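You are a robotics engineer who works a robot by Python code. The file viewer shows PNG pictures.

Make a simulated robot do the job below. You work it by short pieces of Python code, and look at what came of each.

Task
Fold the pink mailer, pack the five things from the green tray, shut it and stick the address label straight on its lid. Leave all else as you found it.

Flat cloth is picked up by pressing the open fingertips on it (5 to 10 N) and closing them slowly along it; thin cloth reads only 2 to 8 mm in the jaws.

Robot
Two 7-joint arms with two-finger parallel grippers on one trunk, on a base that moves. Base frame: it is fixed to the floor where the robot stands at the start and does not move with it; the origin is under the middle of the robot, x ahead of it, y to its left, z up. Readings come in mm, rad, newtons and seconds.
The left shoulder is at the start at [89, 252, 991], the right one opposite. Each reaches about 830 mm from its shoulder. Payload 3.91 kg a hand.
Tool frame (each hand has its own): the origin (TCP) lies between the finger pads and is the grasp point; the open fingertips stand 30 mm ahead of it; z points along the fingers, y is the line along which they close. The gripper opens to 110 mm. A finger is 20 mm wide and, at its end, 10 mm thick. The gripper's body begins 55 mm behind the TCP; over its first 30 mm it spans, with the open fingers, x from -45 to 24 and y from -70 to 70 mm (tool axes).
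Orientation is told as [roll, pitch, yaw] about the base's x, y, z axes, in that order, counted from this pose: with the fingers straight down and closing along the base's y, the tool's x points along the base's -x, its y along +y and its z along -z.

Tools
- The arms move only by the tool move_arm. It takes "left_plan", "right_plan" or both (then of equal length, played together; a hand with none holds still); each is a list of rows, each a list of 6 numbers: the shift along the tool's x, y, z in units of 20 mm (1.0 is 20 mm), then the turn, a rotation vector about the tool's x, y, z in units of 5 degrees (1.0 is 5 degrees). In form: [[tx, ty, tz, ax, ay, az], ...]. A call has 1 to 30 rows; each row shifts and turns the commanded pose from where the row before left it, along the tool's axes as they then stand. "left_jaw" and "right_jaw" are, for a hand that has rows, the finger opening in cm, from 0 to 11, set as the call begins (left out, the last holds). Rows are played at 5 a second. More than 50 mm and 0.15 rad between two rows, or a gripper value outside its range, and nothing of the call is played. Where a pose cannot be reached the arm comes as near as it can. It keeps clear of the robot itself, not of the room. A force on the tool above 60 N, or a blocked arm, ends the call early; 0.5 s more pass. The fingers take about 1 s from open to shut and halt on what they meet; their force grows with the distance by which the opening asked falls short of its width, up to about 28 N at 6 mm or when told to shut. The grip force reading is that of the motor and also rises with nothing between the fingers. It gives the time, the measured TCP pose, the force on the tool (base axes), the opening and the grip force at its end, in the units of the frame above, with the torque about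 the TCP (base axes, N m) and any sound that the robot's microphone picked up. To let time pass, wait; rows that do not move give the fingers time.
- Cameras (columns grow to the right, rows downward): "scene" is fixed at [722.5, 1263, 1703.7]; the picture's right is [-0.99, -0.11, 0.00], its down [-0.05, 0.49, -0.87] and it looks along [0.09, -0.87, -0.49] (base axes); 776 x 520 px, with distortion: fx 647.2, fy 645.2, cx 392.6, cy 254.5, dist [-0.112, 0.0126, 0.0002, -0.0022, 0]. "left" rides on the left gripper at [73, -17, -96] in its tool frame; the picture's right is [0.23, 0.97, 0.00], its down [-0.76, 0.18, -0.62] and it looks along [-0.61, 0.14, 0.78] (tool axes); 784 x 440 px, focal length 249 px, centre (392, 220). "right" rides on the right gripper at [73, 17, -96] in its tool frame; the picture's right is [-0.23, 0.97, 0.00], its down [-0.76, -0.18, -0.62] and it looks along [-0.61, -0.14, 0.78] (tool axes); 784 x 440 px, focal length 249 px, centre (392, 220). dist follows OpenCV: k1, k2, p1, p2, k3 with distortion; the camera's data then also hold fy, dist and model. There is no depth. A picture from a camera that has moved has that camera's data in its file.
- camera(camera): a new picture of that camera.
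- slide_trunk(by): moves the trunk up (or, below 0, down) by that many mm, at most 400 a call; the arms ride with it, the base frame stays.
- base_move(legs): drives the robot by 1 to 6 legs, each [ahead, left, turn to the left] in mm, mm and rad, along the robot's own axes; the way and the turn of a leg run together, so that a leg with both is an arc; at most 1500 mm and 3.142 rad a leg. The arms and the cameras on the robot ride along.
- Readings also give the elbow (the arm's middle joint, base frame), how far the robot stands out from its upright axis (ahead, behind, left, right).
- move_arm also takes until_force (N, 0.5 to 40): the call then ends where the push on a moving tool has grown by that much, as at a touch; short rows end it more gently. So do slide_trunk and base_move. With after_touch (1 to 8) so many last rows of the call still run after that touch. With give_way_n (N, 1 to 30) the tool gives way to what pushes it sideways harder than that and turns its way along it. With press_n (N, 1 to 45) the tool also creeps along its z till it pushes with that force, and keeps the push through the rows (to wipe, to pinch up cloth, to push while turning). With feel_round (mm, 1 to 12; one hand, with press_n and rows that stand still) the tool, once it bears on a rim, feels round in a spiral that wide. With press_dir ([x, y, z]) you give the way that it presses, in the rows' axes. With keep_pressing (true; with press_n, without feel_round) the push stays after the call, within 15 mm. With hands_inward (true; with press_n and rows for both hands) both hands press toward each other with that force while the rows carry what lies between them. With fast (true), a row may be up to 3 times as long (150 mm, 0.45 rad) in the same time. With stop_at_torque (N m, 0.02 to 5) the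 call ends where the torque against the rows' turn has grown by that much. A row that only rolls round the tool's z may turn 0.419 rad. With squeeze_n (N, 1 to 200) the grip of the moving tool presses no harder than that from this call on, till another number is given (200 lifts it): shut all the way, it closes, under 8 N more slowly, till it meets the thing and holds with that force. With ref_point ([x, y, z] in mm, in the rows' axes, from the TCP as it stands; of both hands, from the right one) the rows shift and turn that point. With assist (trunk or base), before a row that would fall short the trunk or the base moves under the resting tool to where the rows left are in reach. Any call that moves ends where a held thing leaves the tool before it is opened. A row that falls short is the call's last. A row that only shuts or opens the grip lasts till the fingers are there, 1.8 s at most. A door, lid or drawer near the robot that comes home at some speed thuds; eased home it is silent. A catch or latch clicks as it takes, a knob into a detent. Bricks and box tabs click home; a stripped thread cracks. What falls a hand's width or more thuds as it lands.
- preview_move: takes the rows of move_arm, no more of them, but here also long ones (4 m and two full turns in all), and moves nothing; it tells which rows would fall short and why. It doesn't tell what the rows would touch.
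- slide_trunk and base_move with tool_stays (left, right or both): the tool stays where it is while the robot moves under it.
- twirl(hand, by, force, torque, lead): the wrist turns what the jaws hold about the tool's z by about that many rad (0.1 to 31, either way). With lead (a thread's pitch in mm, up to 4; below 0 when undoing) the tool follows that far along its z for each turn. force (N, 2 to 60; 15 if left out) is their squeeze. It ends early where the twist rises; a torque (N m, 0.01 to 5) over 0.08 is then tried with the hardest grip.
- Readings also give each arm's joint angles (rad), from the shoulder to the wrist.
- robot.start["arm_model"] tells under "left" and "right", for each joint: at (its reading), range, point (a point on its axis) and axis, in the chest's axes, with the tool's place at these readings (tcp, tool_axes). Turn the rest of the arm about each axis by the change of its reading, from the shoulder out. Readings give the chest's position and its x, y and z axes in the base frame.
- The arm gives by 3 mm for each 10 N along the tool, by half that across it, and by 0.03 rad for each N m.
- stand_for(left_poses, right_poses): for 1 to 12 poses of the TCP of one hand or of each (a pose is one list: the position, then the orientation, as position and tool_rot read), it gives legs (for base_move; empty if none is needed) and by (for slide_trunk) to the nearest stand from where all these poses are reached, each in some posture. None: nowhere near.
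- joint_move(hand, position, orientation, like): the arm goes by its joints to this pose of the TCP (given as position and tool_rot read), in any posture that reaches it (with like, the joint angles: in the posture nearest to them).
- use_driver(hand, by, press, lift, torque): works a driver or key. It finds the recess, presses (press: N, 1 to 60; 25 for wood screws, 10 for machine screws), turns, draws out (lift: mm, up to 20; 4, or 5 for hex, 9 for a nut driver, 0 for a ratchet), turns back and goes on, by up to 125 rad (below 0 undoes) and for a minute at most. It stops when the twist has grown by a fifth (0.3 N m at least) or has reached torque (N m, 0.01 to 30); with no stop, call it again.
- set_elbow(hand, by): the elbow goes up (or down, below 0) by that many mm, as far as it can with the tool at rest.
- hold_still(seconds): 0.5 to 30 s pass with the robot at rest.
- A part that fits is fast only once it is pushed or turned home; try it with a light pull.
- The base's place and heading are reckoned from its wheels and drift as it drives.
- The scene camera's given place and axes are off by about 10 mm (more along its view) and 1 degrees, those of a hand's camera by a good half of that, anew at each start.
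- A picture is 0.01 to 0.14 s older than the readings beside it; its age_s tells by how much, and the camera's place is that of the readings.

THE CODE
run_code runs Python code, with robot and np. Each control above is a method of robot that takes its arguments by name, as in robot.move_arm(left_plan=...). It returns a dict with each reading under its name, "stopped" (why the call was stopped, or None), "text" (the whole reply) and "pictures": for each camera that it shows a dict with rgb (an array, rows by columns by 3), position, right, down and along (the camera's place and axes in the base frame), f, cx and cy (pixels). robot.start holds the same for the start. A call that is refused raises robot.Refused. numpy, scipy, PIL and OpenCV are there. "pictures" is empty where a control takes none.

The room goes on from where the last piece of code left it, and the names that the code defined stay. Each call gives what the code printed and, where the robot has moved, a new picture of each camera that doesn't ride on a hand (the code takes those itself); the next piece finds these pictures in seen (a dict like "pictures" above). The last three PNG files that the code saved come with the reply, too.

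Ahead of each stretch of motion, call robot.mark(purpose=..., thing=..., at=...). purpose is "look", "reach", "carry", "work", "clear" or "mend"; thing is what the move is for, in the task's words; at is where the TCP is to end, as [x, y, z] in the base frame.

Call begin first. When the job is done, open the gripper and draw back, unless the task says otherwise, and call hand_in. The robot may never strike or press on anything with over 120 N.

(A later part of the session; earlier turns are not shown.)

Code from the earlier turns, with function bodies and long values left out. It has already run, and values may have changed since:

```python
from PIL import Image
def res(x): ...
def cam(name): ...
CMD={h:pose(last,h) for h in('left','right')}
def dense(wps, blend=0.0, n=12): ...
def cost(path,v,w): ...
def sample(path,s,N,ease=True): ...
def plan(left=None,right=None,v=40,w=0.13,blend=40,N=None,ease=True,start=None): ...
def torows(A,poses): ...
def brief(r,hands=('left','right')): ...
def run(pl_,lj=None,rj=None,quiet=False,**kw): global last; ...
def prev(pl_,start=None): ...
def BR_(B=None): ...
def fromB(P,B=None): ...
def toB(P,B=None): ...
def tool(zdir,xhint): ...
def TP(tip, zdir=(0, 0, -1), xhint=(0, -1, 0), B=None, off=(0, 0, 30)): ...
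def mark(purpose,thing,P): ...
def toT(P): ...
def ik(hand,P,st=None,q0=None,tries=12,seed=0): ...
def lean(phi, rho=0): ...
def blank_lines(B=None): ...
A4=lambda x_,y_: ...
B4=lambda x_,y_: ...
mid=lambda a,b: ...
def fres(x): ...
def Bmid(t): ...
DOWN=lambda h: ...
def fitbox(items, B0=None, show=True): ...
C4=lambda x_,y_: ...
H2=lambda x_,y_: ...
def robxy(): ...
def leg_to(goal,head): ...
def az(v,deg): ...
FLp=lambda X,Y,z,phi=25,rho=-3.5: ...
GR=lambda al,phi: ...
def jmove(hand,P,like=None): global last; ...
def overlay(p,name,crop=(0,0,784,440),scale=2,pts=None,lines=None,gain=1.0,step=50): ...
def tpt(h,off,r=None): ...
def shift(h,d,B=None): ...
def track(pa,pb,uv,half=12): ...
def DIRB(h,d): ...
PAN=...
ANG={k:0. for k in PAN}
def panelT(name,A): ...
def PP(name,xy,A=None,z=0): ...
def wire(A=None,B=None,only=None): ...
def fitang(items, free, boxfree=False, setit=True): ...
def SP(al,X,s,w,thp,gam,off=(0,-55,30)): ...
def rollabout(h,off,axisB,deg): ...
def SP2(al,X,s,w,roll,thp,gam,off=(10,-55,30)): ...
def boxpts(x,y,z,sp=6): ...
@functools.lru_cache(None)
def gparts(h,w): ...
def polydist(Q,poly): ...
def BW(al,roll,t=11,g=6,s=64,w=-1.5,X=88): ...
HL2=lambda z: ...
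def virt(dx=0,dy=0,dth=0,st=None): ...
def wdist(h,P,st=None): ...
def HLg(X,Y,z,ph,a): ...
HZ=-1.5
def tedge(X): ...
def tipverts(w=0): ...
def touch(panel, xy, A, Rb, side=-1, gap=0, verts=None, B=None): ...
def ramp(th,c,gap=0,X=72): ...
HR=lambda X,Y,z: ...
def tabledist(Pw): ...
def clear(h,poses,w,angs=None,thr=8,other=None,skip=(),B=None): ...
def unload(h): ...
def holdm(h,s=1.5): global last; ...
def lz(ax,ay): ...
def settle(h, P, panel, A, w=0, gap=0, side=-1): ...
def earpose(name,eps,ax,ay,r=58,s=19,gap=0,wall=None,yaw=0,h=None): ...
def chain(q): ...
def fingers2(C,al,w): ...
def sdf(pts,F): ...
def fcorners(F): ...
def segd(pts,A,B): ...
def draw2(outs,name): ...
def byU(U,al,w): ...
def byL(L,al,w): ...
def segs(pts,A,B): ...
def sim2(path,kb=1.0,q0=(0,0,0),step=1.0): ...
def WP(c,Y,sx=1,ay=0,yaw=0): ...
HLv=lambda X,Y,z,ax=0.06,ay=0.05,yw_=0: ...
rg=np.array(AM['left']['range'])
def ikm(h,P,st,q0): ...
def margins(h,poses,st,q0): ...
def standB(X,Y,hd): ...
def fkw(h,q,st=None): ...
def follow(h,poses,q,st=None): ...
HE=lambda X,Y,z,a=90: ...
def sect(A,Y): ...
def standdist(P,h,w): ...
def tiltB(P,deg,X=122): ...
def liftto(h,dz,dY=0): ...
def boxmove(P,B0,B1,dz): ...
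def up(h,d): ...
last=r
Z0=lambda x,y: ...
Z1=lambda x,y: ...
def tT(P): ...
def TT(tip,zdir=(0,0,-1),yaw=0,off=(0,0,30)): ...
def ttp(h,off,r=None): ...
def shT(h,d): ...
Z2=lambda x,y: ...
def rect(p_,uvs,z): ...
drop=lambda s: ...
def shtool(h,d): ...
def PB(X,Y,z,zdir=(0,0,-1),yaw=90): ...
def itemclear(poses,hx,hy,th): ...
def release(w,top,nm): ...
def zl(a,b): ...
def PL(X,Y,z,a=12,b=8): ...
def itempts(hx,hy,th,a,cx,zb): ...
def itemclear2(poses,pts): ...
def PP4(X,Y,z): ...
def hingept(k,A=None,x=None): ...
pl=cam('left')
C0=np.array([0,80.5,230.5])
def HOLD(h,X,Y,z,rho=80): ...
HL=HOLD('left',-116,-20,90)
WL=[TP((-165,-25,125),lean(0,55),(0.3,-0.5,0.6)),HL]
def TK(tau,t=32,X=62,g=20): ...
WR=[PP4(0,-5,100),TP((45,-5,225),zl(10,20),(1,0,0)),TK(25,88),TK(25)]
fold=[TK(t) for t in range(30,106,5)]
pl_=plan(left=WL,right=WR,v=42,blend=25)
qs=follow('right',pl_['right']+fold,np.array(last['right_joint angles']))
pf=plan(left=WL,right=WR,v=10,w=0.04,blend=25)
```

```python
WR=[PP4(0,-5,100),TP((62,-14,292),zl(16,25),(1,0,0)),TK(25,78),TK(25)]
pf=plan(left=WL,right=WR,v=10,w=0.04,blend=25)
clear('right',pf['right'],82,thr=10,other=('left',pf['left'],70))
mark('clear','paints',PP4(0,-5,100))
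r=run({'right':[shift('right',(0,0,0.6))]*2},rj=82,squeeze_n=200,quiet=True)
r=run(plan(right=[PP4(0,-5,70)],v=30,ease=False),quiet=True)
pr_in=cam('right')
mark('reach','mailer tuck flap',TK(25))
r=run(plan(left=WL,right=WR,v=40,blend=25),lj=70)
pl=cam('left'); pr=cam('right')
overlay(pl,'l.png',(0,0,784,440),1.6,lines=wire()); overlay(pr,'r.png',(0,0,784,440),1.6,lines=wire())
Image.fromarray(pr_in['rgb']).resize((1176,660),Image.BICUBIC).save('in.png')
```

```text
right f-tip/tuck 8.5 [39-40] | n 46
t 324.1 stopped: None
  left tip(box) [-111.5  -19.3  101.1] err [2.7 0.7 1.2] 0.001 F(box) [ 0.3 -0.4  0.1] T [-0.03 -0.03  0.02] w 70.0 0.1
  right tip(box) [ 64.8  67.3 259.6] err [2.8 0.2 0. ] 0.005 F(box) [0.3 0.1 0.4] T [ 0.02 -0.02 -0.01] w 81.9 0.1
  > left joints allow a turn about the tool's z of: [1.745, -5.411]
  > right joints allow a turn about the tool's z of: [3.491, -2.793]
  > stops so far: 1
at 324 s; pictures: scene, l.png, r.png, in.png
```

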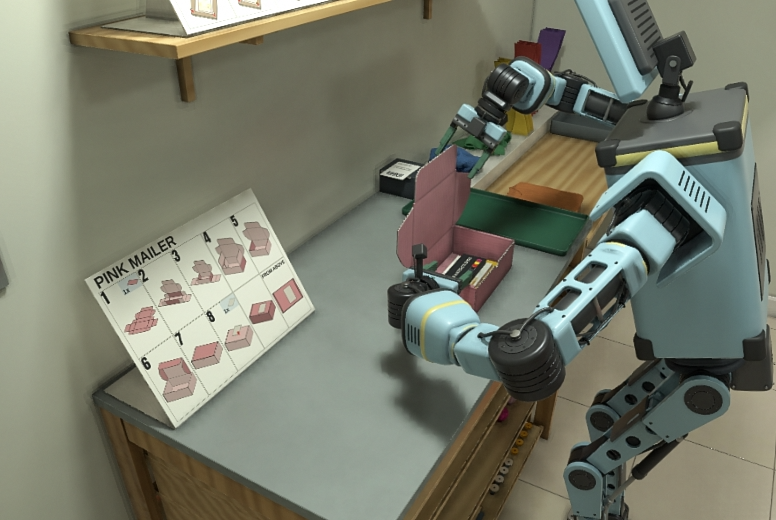

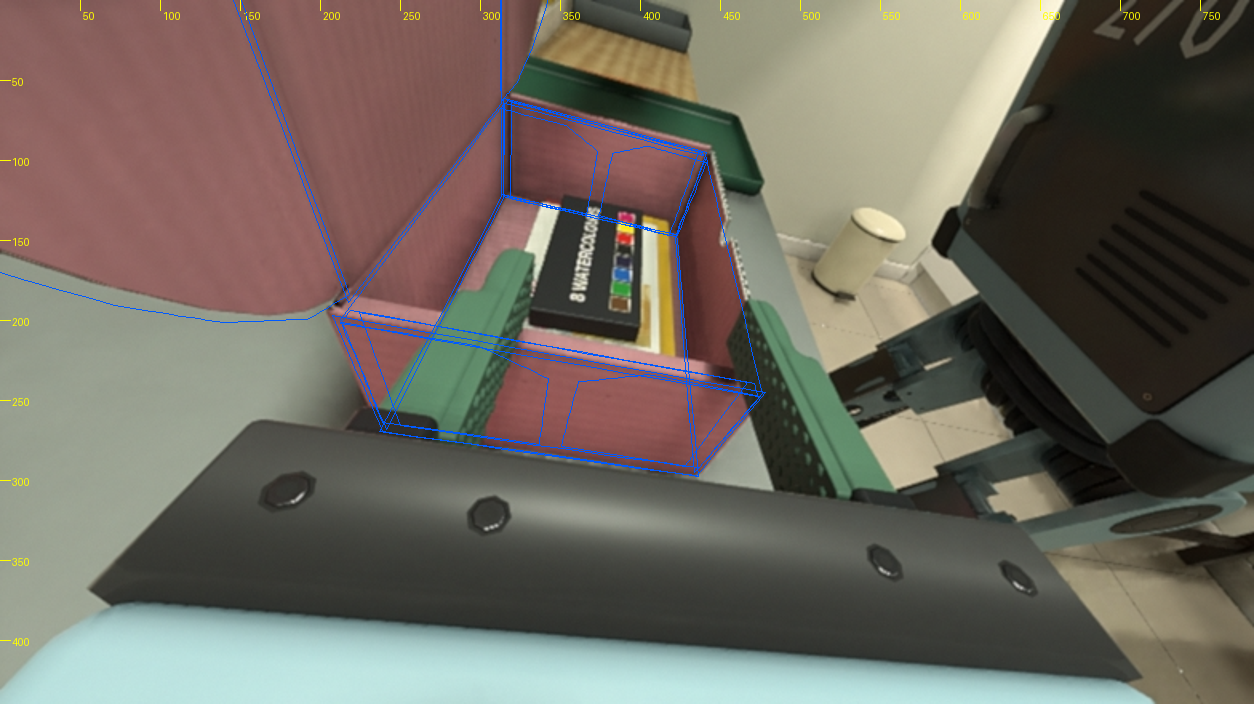

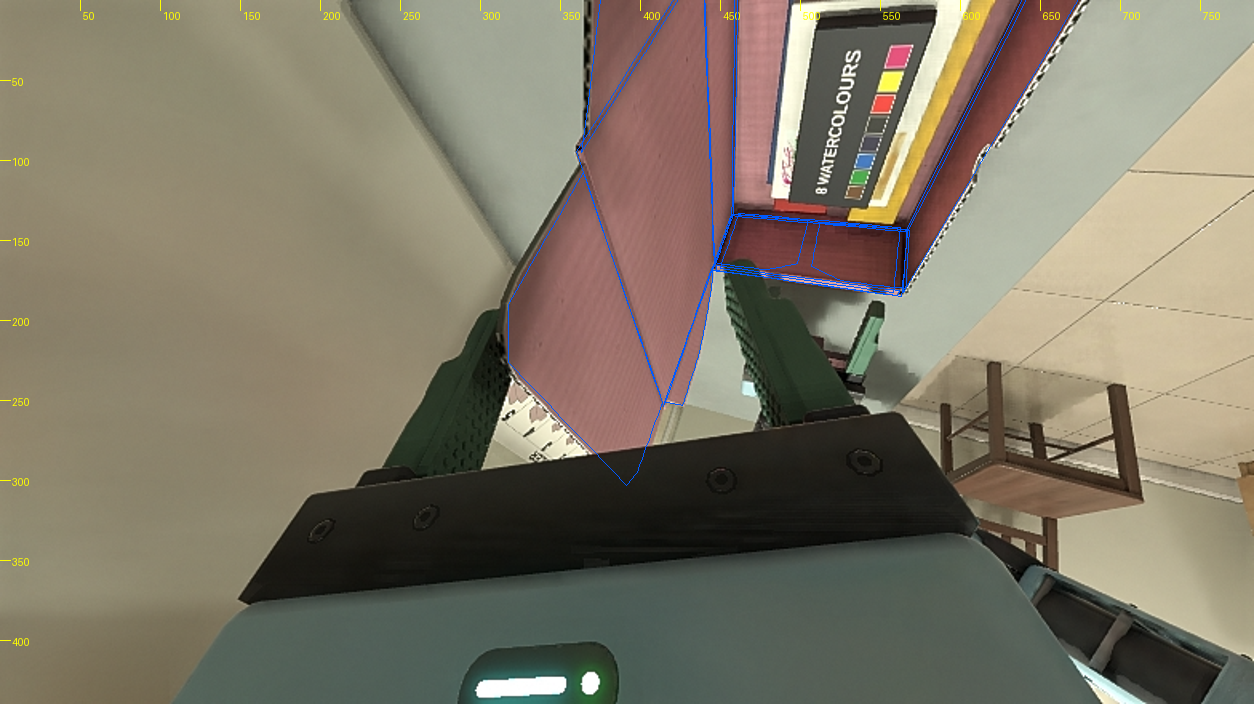

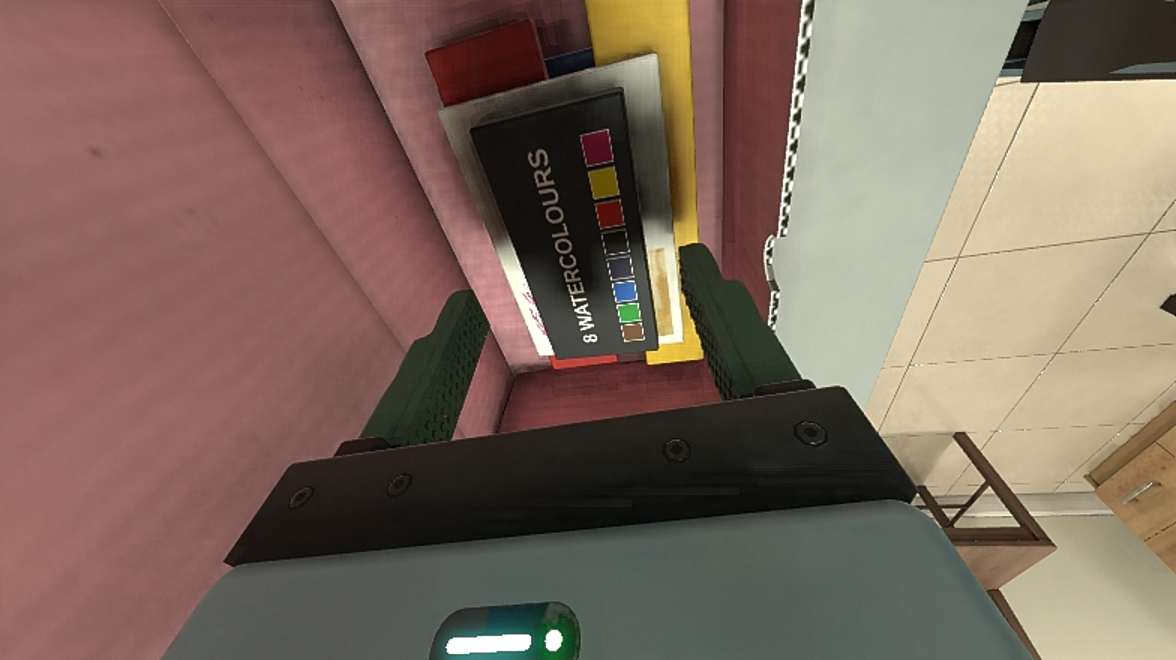

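```python
P=HOLD('left',-118,-20,74); mark('work','pink mailer (hold it down)',HOLD('left',-118,-20,79))
r=run(plan(left=[HOLD('left',-118,-20,85),P],v=5,ease=False,blend=3),until_force=4,quiet=True); print(r['stopped'],tpt('left',(-10,0,30)))
r=run({'left':[CMD['left']]*4},press_n=22,press_dir=DOWN('left'),keep_pressing=True)
print(tpt('left',(-10,0,30)))
if r['left_contact_force'][2]>12:
    mark('work','mailer tuck flap',TK(105))
    taus=[26,27,29,32,37,44,52,60,68,76,84,92,99,103,105]
    r=run({'right':[TK(t) for t in taus]+[TK(105)]*6},rj=6)
pl=cam('left'); pr=cam('right')
overlay(pr,'r.png',(0,0,784,440),1.6,lines=wire({'tuck':100}))
overlay(cam('scene'),'s.png',(360,100,600,340),4,lines=wire({'tuck':100}))
```

```text
stopped in row 4 (left hand): the force on the tool changed by as much as was asked; the commanded pose now lies on the row's line, as far along as the tool got [-113.7408  -20.8022   79.8186]
t 326.6 stopped: None
  left tip(box) [-112.8  -19.2   88.6] err [0. 0. 0.] 0.0 F(box) [-1.1  0.1 21.2] T [-0.16 -0.6  -0.05] w 70.0 0.1
  right tip(box) [ 66.3  65.2 258.1] err [ 4.3 -1.9 -1.5] 0.004 F(box) [ 0.  -0.1 -0.6] T [-0.04 -0.02  0.02] w 81.9 0.1
  > left_mean force: [-0.14, 0.69, 14.88]
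  > right_mean force: [-0.09, 0.03, 0.03]
  > left joints allow a turn about the tool's z of: [1.745, -5.411]
  > stops so far: 1
[-114.2923  -19.1442   78.7069]
t 328.7 stopped: stopped in row 9 (right hand): the held thing left the tool; the commanded pose is now the measured one
  left tip(box) [-112.9  -21.4   88.1] err [-0.1 -2.1 -0.6] 0.005 F(box) [ 0.7  1.3 21.7] T [-0.19 -0.6   0.02] w 70.0 0.2
  right tip(box) [ 65.5  53.5 248.8] err [0. 0. 0.] 0.0 F(box) [-1.   0.   1.5] T [-0.17 -0.09 -0.03] w 6.4 2.6
  > right joints allow a turn about the tool's z of: [4.014, -3.84]
  > stops so far: 1
  > stopped in row 9 (right hand): the held thing left the tool; the commanded pose is now the measured one
at 329 s; pictures: scene, r.png, s.png
```

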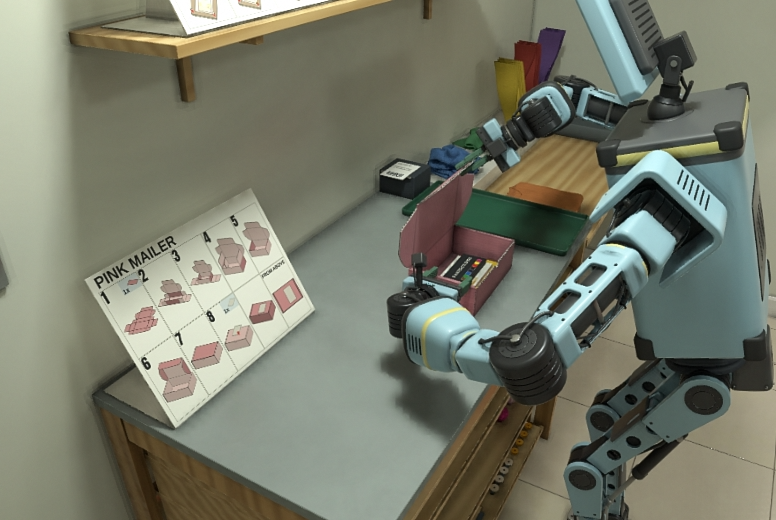

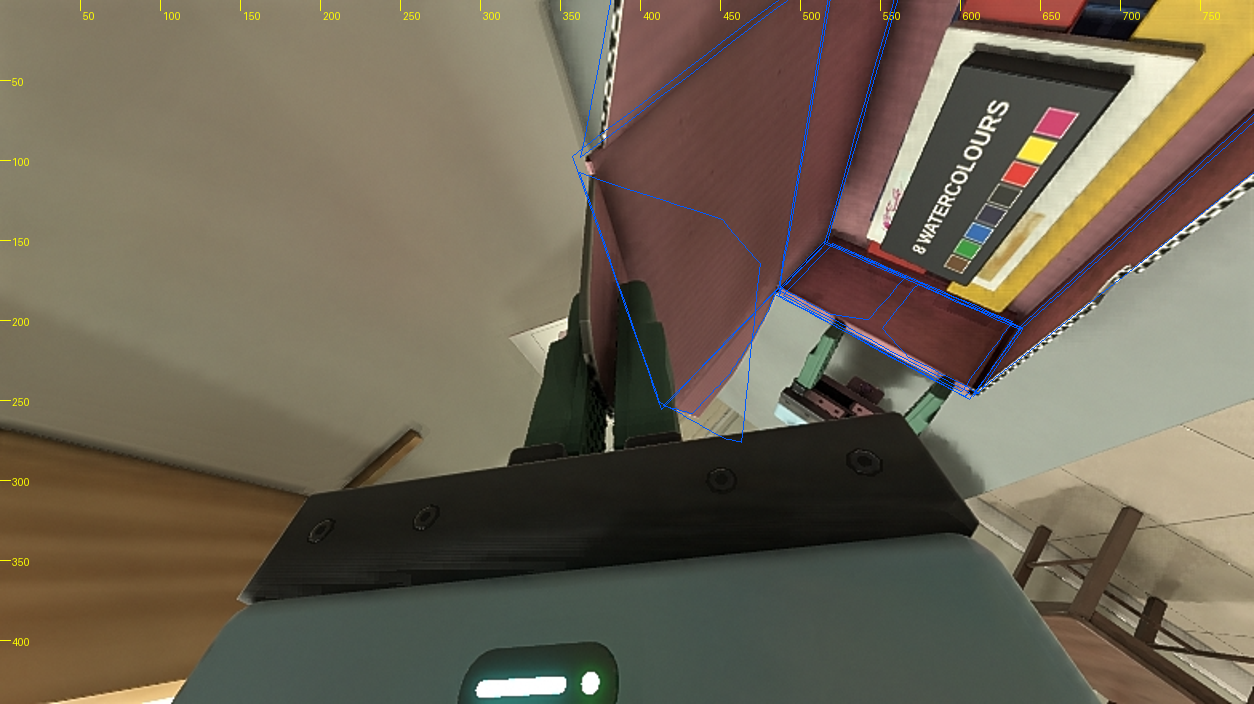

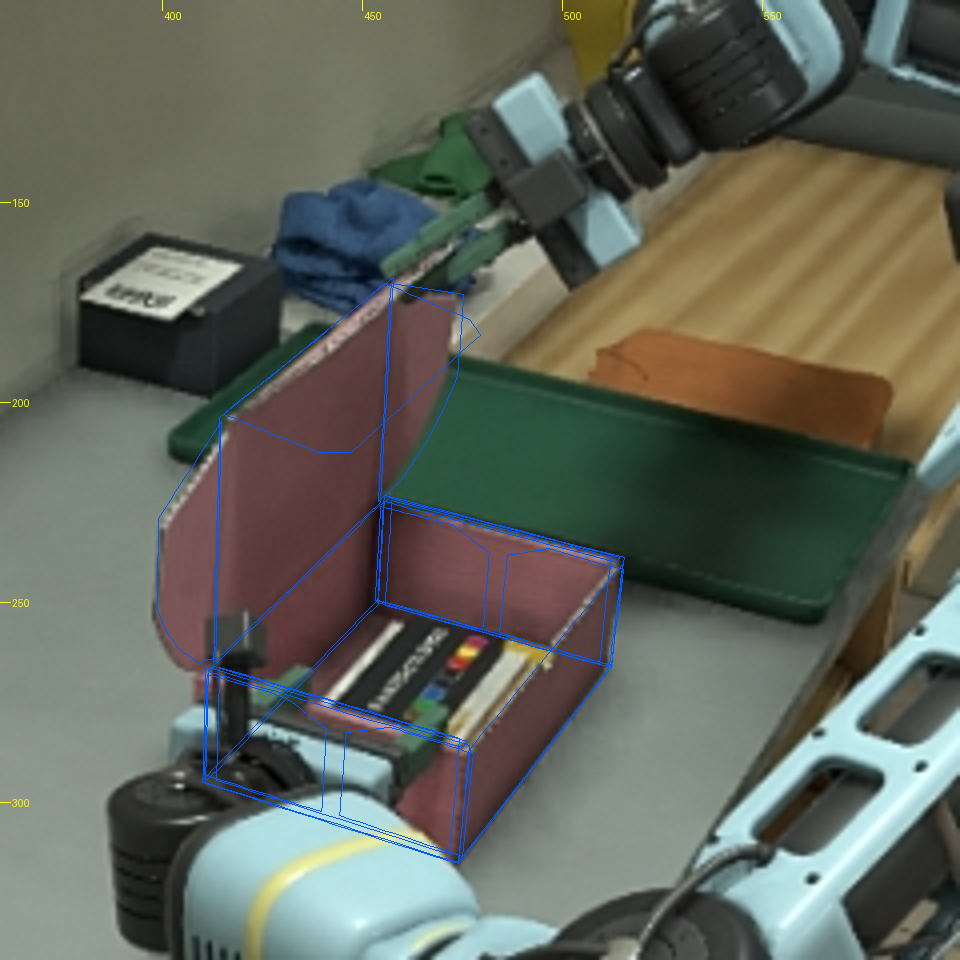

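```python
zb=BR_().T@CMD['right'][1][:,2]; print(np.degrees(np.arctan2(zb[1],-zb[2])))
mark('work','mailer tuck flap',TK(105))
taus=[62,69,77,85,93,100,104,106]
r=run({'right':[TK(t) for t in taus]+[TK(106)]*7})
pr=cam('right')
overlay(pr,'r.png',(0,0,784,440),1.6,lines=wire({'tuck':100}))
overlay(cam('scene'),'s.png',(360,100,600,340),4,lines=wire({'tuck':100}))
```

```text
49.766824099555436
Traceback (most recent call last):
  File "code187", line 5, in <module>
    r=run({'right':[TK(t) for t in taus]+[TK(106)]*7})
  File "code13", line 92, in run
    r=robot.move_arm(**a_,**kw); last=r
Refused: row 1 steps farther than a row can; nothing moved
at 329 s; pictures: scene
```

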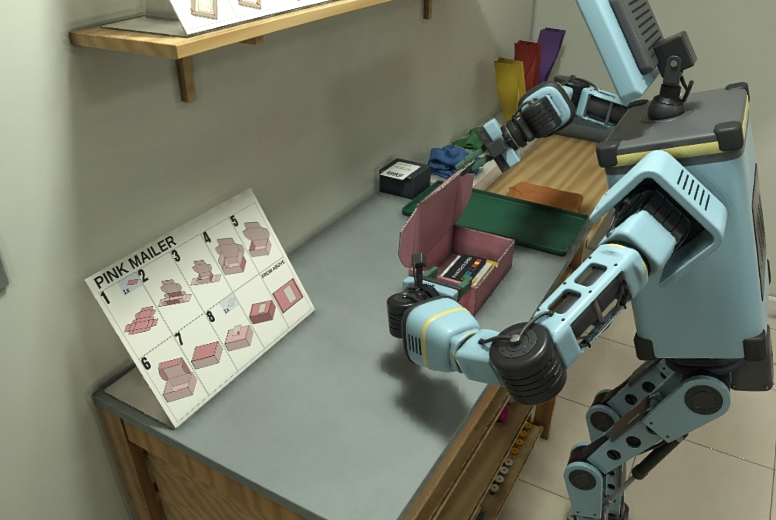

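```python
taus=[55,62,69,77,85,93,100,104,106]
r=run({'right':[TK(t) for t in taus]+[TK(106)]*7})
pr=cam('right')
overlay(pr,'r.png',(0,0,784,440),1.6,lines=wire({'tuck':100}))
overlay(cam('scene'),'s.png',(360,100,600,340),4,lines=wire({'tuck':100}))
```

```text
t 330.4 stopped: stopped in row 6 (right hand): the held thing left the tool; the commanded pose is now the measured one
  left tip(box) [-113.   -21.5   88.1] err [-0.2 -2.3 -0.6] 0.005 F(box) [-0.2  0.6 20.6] T [-0.18 -0.57  0.05] w 70.0 0.1
  right tip(box) [ 63.   48.4 237.9] err [0. 0. 0.] 0.0 F(box) [-0.5 -0.9  3.5] T [-0.03 -0.03 -0.05] w 5.6 1.5
  > right joints allow a turn about the tool's z of: [3.84, -2.793]
  > stops so far: 1
  > stopped in row 6 (right hand): the held thing left the tool; the commanded pose is now the measured one
at 330 s; pictures: scene, r.png, s.png
```

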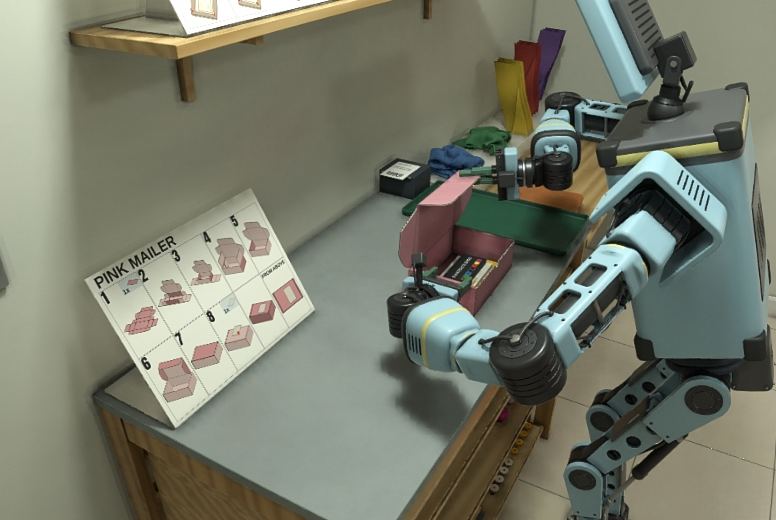

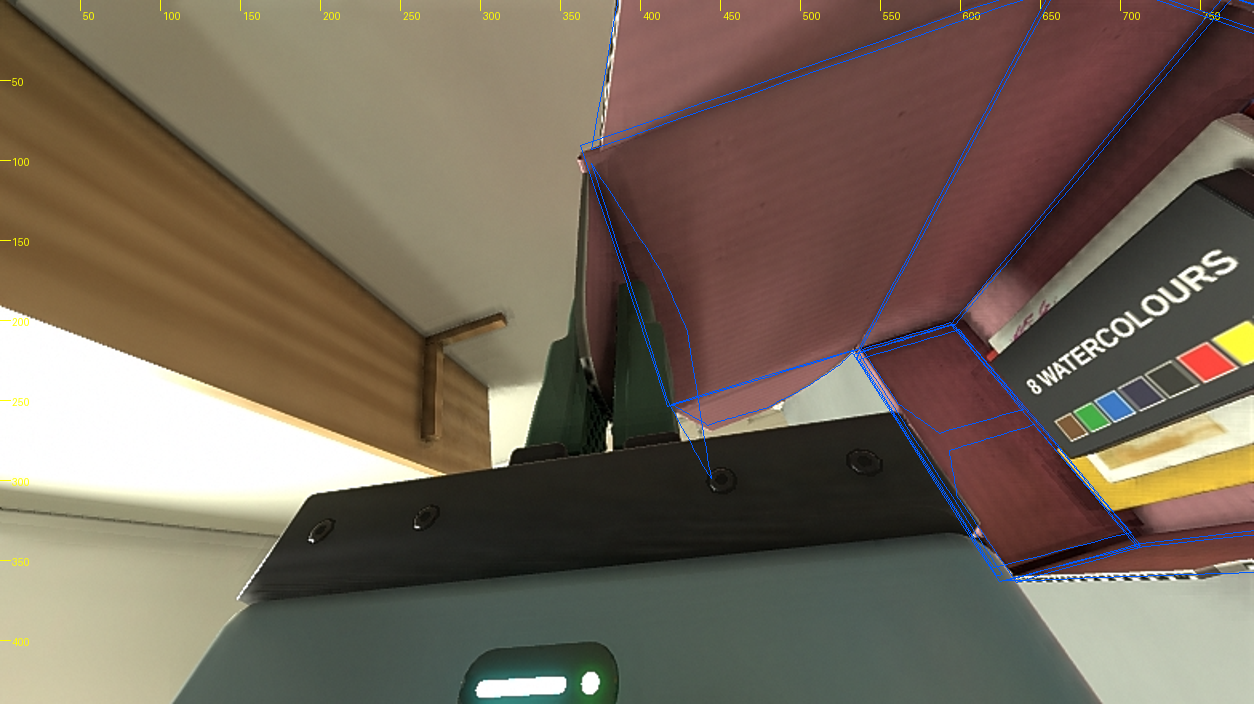

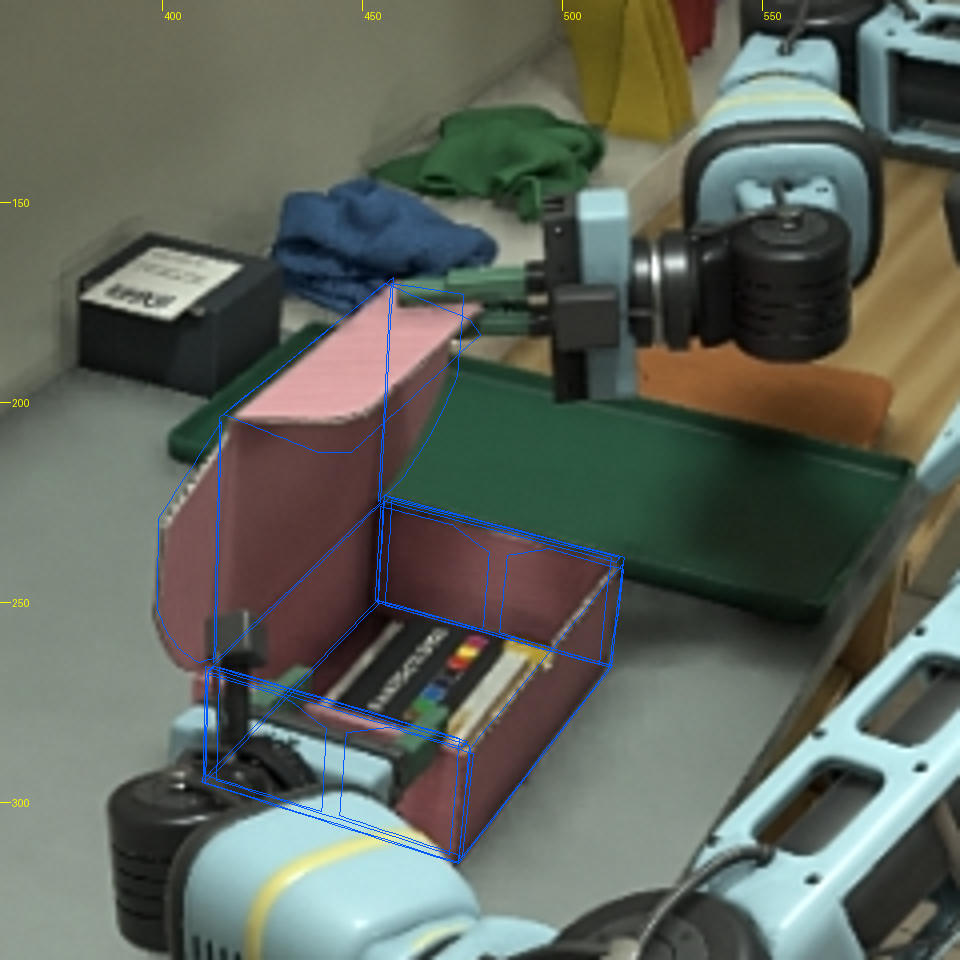

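```python
zb=BR_().T@CMD['right'][1][:,2]; t0=np.degrees(np.arctan2(zb[1],-zb[2])); print(t0)
taus=np.linspace(t0,111,6)[1:]
r=run({'right':[TK(t) for t in taus]+[TK(112)]*6},rj=11)
pr=cam('right')
overlay(pr,'r.png',(0,0,784,440),1.6,lines=wire({'tuck':100}))
overlay(cam('scene'),'s.png',(360,100,600,340),4,lines=wire({'tuck':100}))
```

```text
81.17834711898237
t 332.7 stopped: None
  left tip(box) [-112.7  -21.5   88. ] err [ 0.1 -2.2 -0.7] 0.005 F(box) [ 1.6 -1.6 21.5] T [-0.21 -0.59  0.04] w 70.0 0.0
  right tip(box) [ 62.5  50.5 218.8] err [ 0.4 -0.4  0.3] 0.004 F(box) [ 0.2 -1.   3.7] T [ 0.   -0.03  0.  ] w 11.5 1.8
  > left_mean force: [-1.53, 0.31, 21.7]
  > right_mean force: [-1.09, -0.47, 3.84]
  > right joints allow a turn about the tool's z of: [4.014, -3.84]
  > stops so far: 1
at 333 s; pictures: scene, r.png, s.png
```

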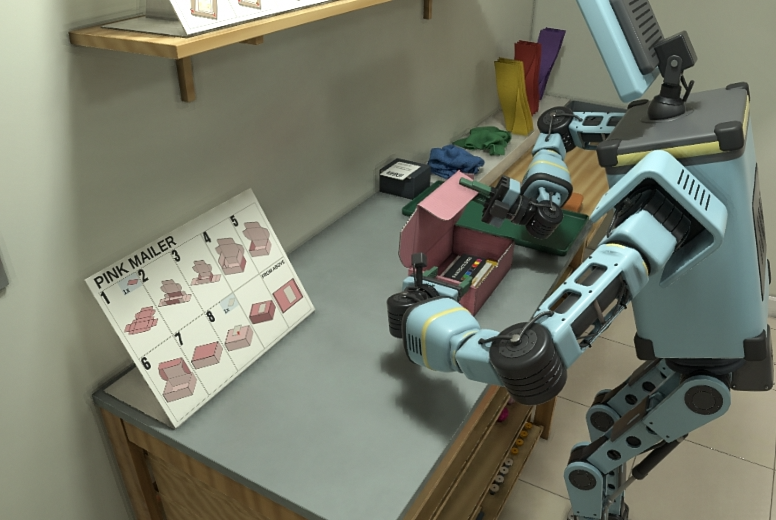

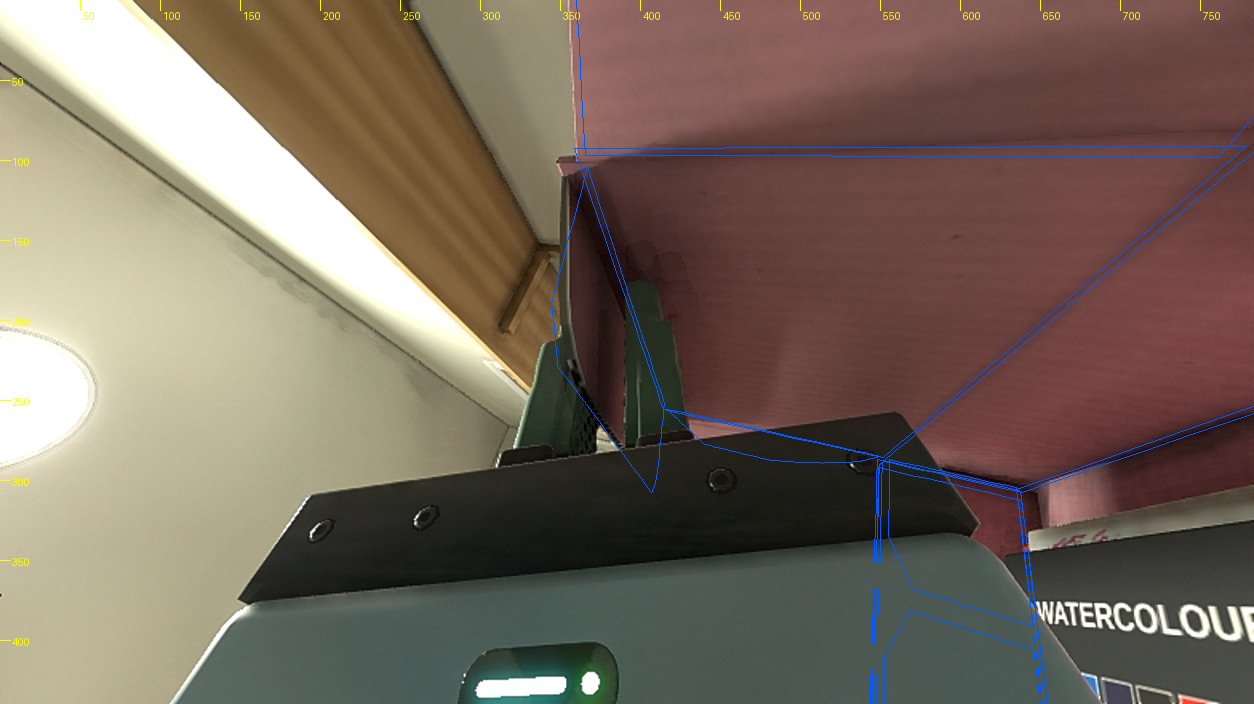

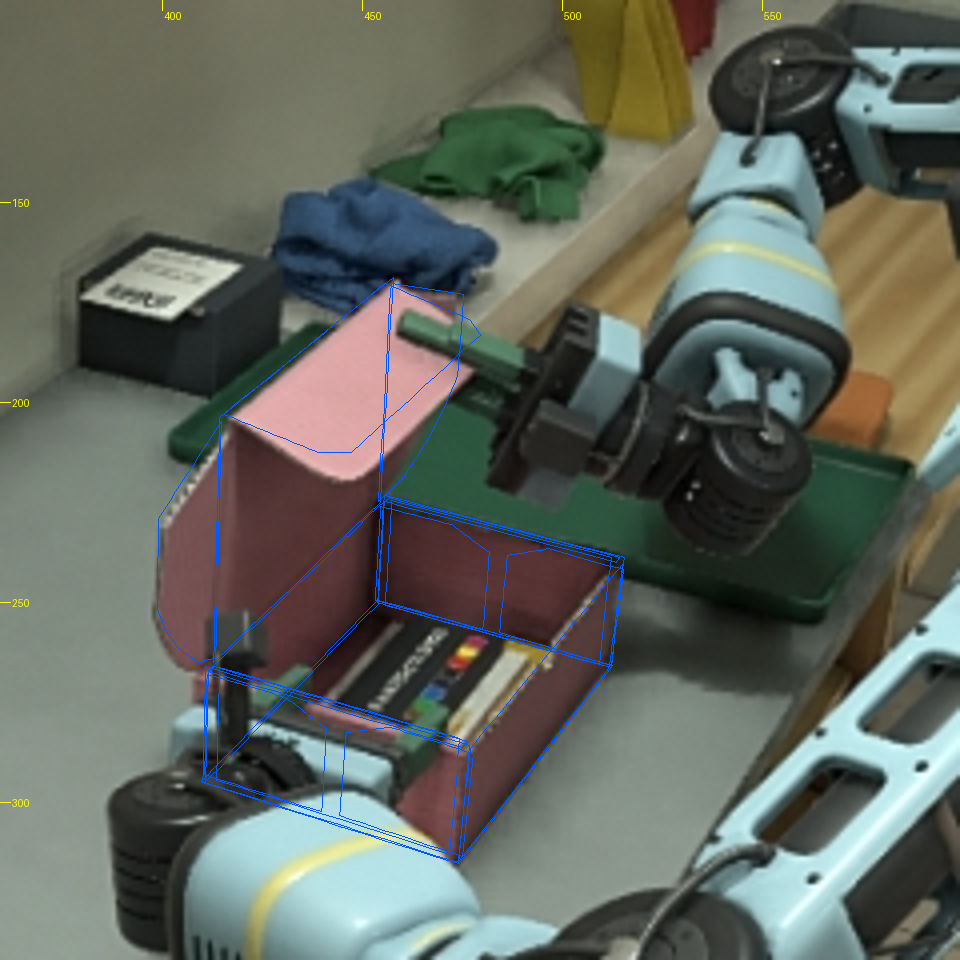

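```python
sc_t=cam('scene')
def FL(h,X,Yf,w=48,z=160,rho=80):
    s=1 if h=='right' else -1
    return TP((s*X,Yf+w/2,z),lean(0,-s*rho),(0,0,1))
Pst=FL('right',163,84)
WR=[TK(100,92),TP((175,-25,205),(-0.75,0.62,-0.2),(0.3,0.6,0.7)),FL('right',205,50),FL('right',195,86),Pst]
pl_=plan(right=WR,v=40,blend=20); prev(pl_)
print(np.round(follow('right',pl_['right'],np.array(last['right_joint angles']))[::3],2))
pf=plan(right=WR,v=10,w=0.04,blend=20)['right']
clear('right',pf,48,angs=[{'tuck':max(60,100-6*i)} for i in range(len(pf))],thr=10,other=('left',CMD['left'],70))
sw=[(158,65),(146,50),(130,42),(111,39.5),(80,39.5),(40,39.5)]
prev({'right':WR+[FL('right',*q) for q in sw]})
print(np.round(follow('right',pl_['right']+[FL('right',*q) for q in sw],np.array(last['right_joint angles']))[-6:],2))
clear('right',[FL('right',*q) for q in sw],48,angs=[{'tuck':60,'dustR':a} for a in (28,48,66,90,125,146)],thr=10,other=('left',CMD['left'],70))
```

```text
20 rows: right hand would fall short: row 7 (row 7: joint 4 at its end (1 is at the shoulder); short by 7.0 mm and 0.07 rad; another posture of the arm reaches the last pose; with assist the robot looks for a place from which the rows are in reach)
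[[ 1.77  0.32 -2.05  2.15 -0.72 -1.67  0.22]
 [ 1.93  0.52 -2.17  2.45 -0.61 -1.53  0.08]
 [ 2.24  0.71 -2.43  2.51 -0.67 -1.14  0.02]
 [ 2.45  0.92 -2.57  2.47 -0.82 -0.65 -0.08]
 [ 2.4   0.91 -2.57  2.17 -1.7  -0.53  0.47]
 [ 2.33  0.77 -2.57  1.82 -2.27 -0.79  0.79]
 [ 2.2   0.54 -2.53  1.38 -2.43 -1.06  0.86]]
   right f-tip/tuck 0.0 [1-4]; f-/tuck 4.8 [1-2]; f-tip/dustR 8.5 [63-63]; f-/dustR 8.9 [63-63] | n 64
11 rows: right hand would fall short: row 2 (row 2: joint 4 at its end (1 is at the shoulder); short by 41.0 mm and 0.367 rad; another posture of the arm reaches the last pose; with assist the robot looks for a place from which the rows are in reach)
[[ 2.22  0.55 -2.51  1.49 -2.4  -0.97  0.81]
 [ 2.23  0.56 -2.5   1.57 -2.39 -0.91  0.77]
 [ 2.23  0.55 -2.47  1.61 -2.36 -0.86  0.75]
 [ 2.21  0.52 -2.45  1.62 -2.34 -0.82  0.73]
 [ 2.19  0.47 -2.4   1.61 -2.3  -0.77  0.72]
 [ 2.16  0.4  -2.35  1.59 -2.25 -0.71  0.7 ]]
   right f-tip/dustR 0.0 [0-5]; f-/dustR 3.9 [0-5]; f+tip/lid 5.5 [3-5]; f+tip/dustR 7.0 [3-4]; f+/lid 3.5 [4-5]; f+/dustR 3.8 [4-5]; body/lid 8.7 [5-5]; body/dustR 9.9 [5-5] | n 6
at 333 s; pictures: scene
```

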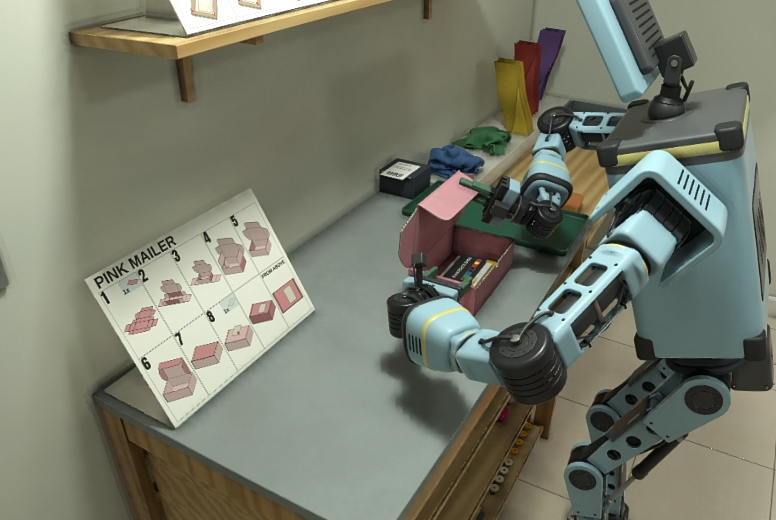

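```python
WR=[TP((100,14,232),(-0.62,0.78,0.05),(0.78,0.62,0.05)),TP((175,5,215),(-0.92,0.36,-0.14),(0.2,0.75,0.6)),FL('right',205,40,z=170),FL('right',197,86),Pst]
pl_=plan(right=WR,v=40,blend=20); prev(pl_)
print([wdist('right',P) for P in pl_['right']])
print(np.round(follow('right',pl_['right'],np.array(last['right_joint angles']))[::3],2))
pf=plan(right=WR,v=10,w=0.04,blend=20)['right']
clear('right',pf,48,angs=[{'tuck':max(60,100-3*i)} for i in range(len(pf))],thr=10,other=('left',CMD['left'],70))
prev({'right':pl_['right']+[FL('right',*q) for q in sw]})
```

```text
20 rows: every row is in reach
[364, 334, 307, 291, 291, 297, 306, 316, 328, 343, 361, 380, 399, 419, 438, 456, 475, 505, 533, 530]
[[ 1.8   0.35 -2.07  2.13 -0.73 -1.59  0.26]
 [ 2.03  0.66 -2.14  2.39 -0.6  -1.15  0.37]
 [ 2.18  0.89 -2.26  2.34 -0.94 -0.65  0.43]
 [ 2.34  0.98 -2.4   2.2  -1.75 -0.41  0.98]
 [ 2.4   0.85 -2.55  1.99 -2.16 -0.66  1.06]
 [ 2.33  0.75 -2.55  1.75 -2.38 -0.87  0.94]
 [ 2.18  0.56 -2.49  1.38 -2.47 -1.05  0.88]]
   right f-/tuck 7.6 [2-6]; f-tip/tuck 2.2 [4-10]; f-tip/dustR 8.5 [63-63]; f-/dustR 8.9 [63-63] | n 64
26 rows: every row is in reach
at 333 s; pictures: scene
```

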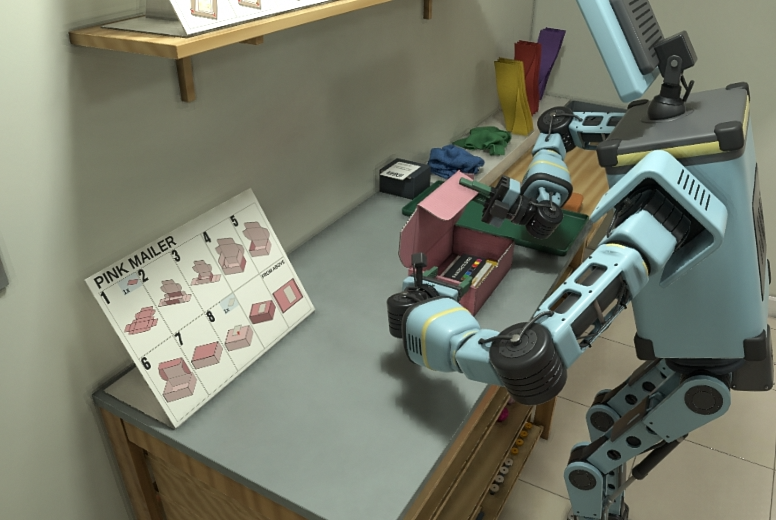

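```python
mark('reach','right dust flap',Pst)
r=run(pl_,rj=48)
pr=cam('right'); sc=cam('scene')
overlay(pr,'r.png',(0,0,784,440),1.8,lines=wire({'tuck':60}))
overlay(sc,'s.png',(360,100,600,340),4,lines=wire({'tuck':60}))
```

```text
t 338.1 stopped: None
  left tip(box) [-112.8  -21.4   87.9] err [-0.  -2.2 -0.8] 0.006 F(box) [-0.6 -2.1 22.2] T [-0.23 -0.66 -0.02] w 70.0 0.0
  right tip(box) [160.9 108.4 157.6] err [-2.1  0.3 -2.3] 0.003 F(box) [-1.1 -0.   0.6] T [ 0.01 -0.03 -0.02] w 47.6 0.1
  > right joints allow a turn about the tool's z of: [2.094, -4.014]
  > stops so far: 1
at 338 s; pictures: scene, r.png, s.png
```

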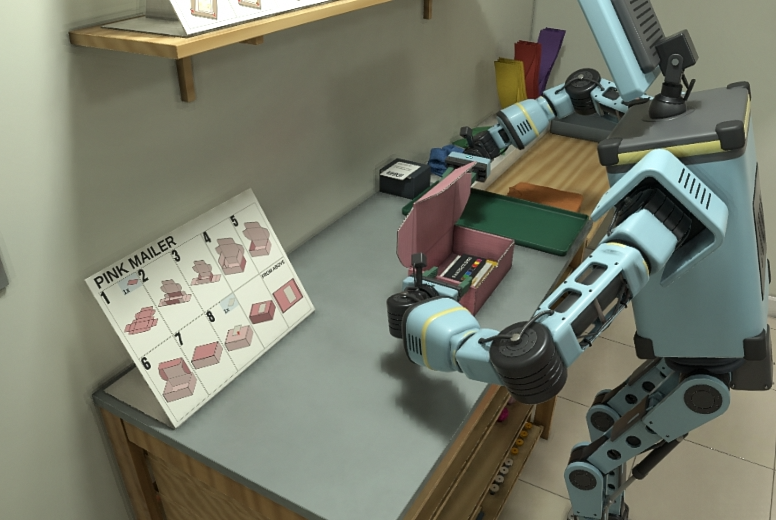

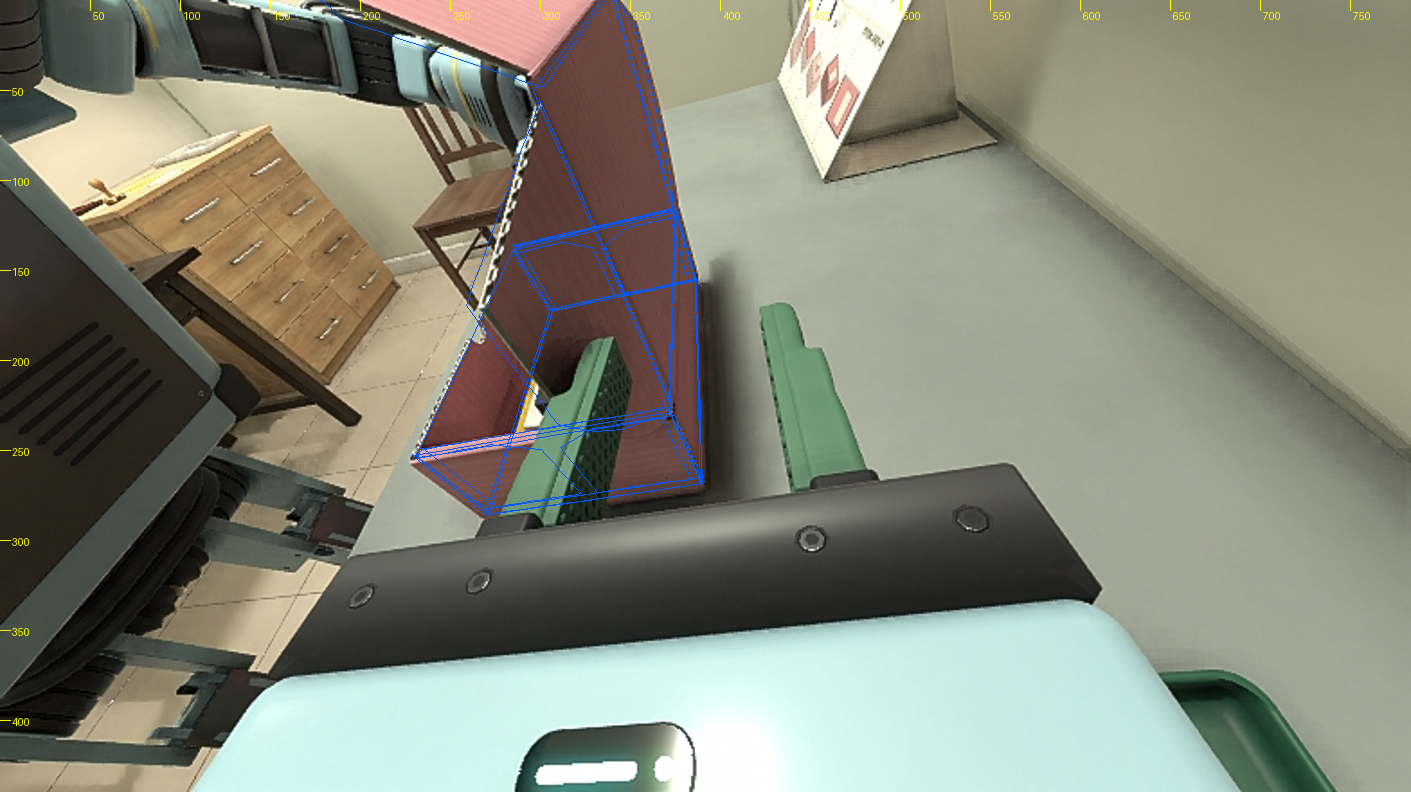

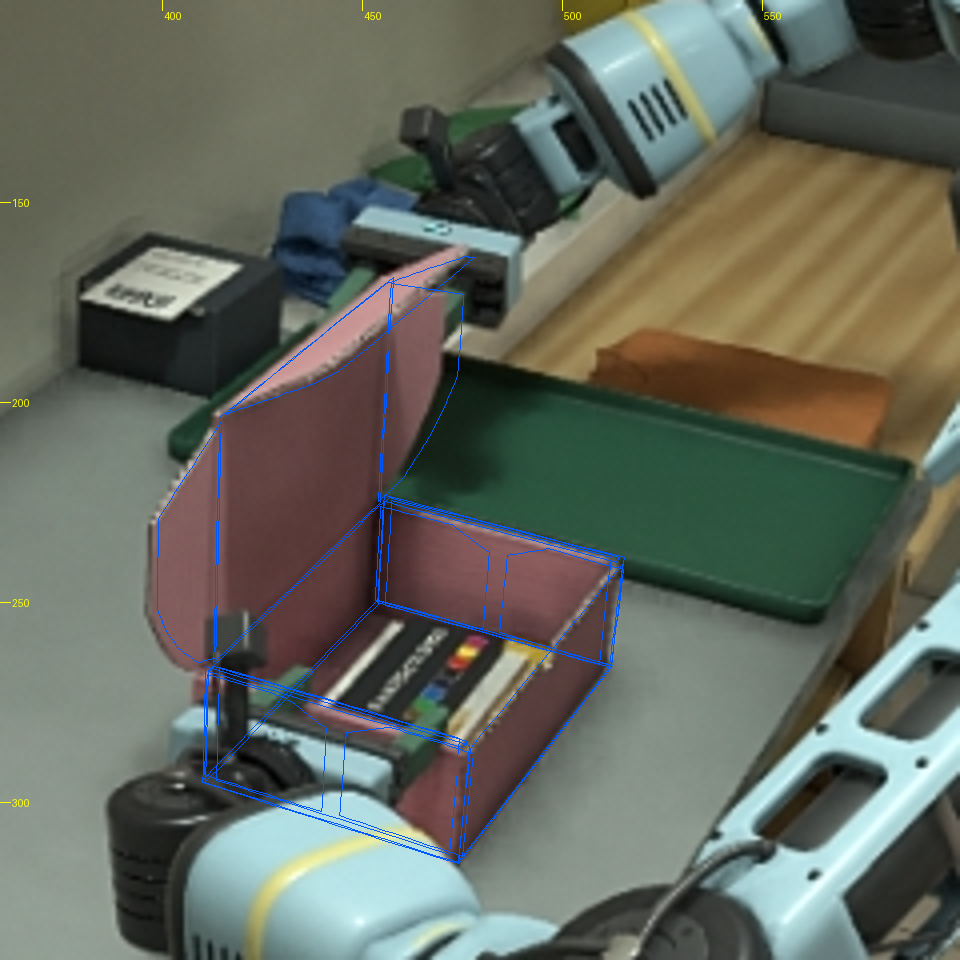

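```python
ANG['tuck']=57
mark('work','right dust flap',FL('right',42,39.5))
sw=[(158,65),(146,50),(130,42),(111,39.5),(80,39.5),(42,39.5)]
r=run(plan(right=[FL('right',*q) for q in sw],v=11,blend=10))
pr=cam('right'); sc=cam('scene'); pl=cam('left')
overlay(pr,'r.png',(0,0,784,440),1.8,lines=wire({'dustR':146}))
overlay(sc,'s.png',(360,100,600,340),4,lines=wire({'dustR':146}))
```

```text
t 341.6 stopped: None
  left tip(box) [-112.8  -21.3   87.9] err [-0.1 -2.1 -0.8] 0.006 F(box) [-0.3 -1.6 22.5] T [-0.2  -0.59  0.05] w 70.0 0.0
  right tip(box) [ 40.3  63.6 157.8] err [-1.7  0.  -2.1] 0.004 F(box) [ 0.6 -0.5 -0.3] T [0.02 0.01 0.06] w 47.5 0.5
  > right joints allow a turn about the tool's z of: [2.443, -4.014]
  > stops so far: 1
at 342 s; pictures: scene, r.png, s.png
```

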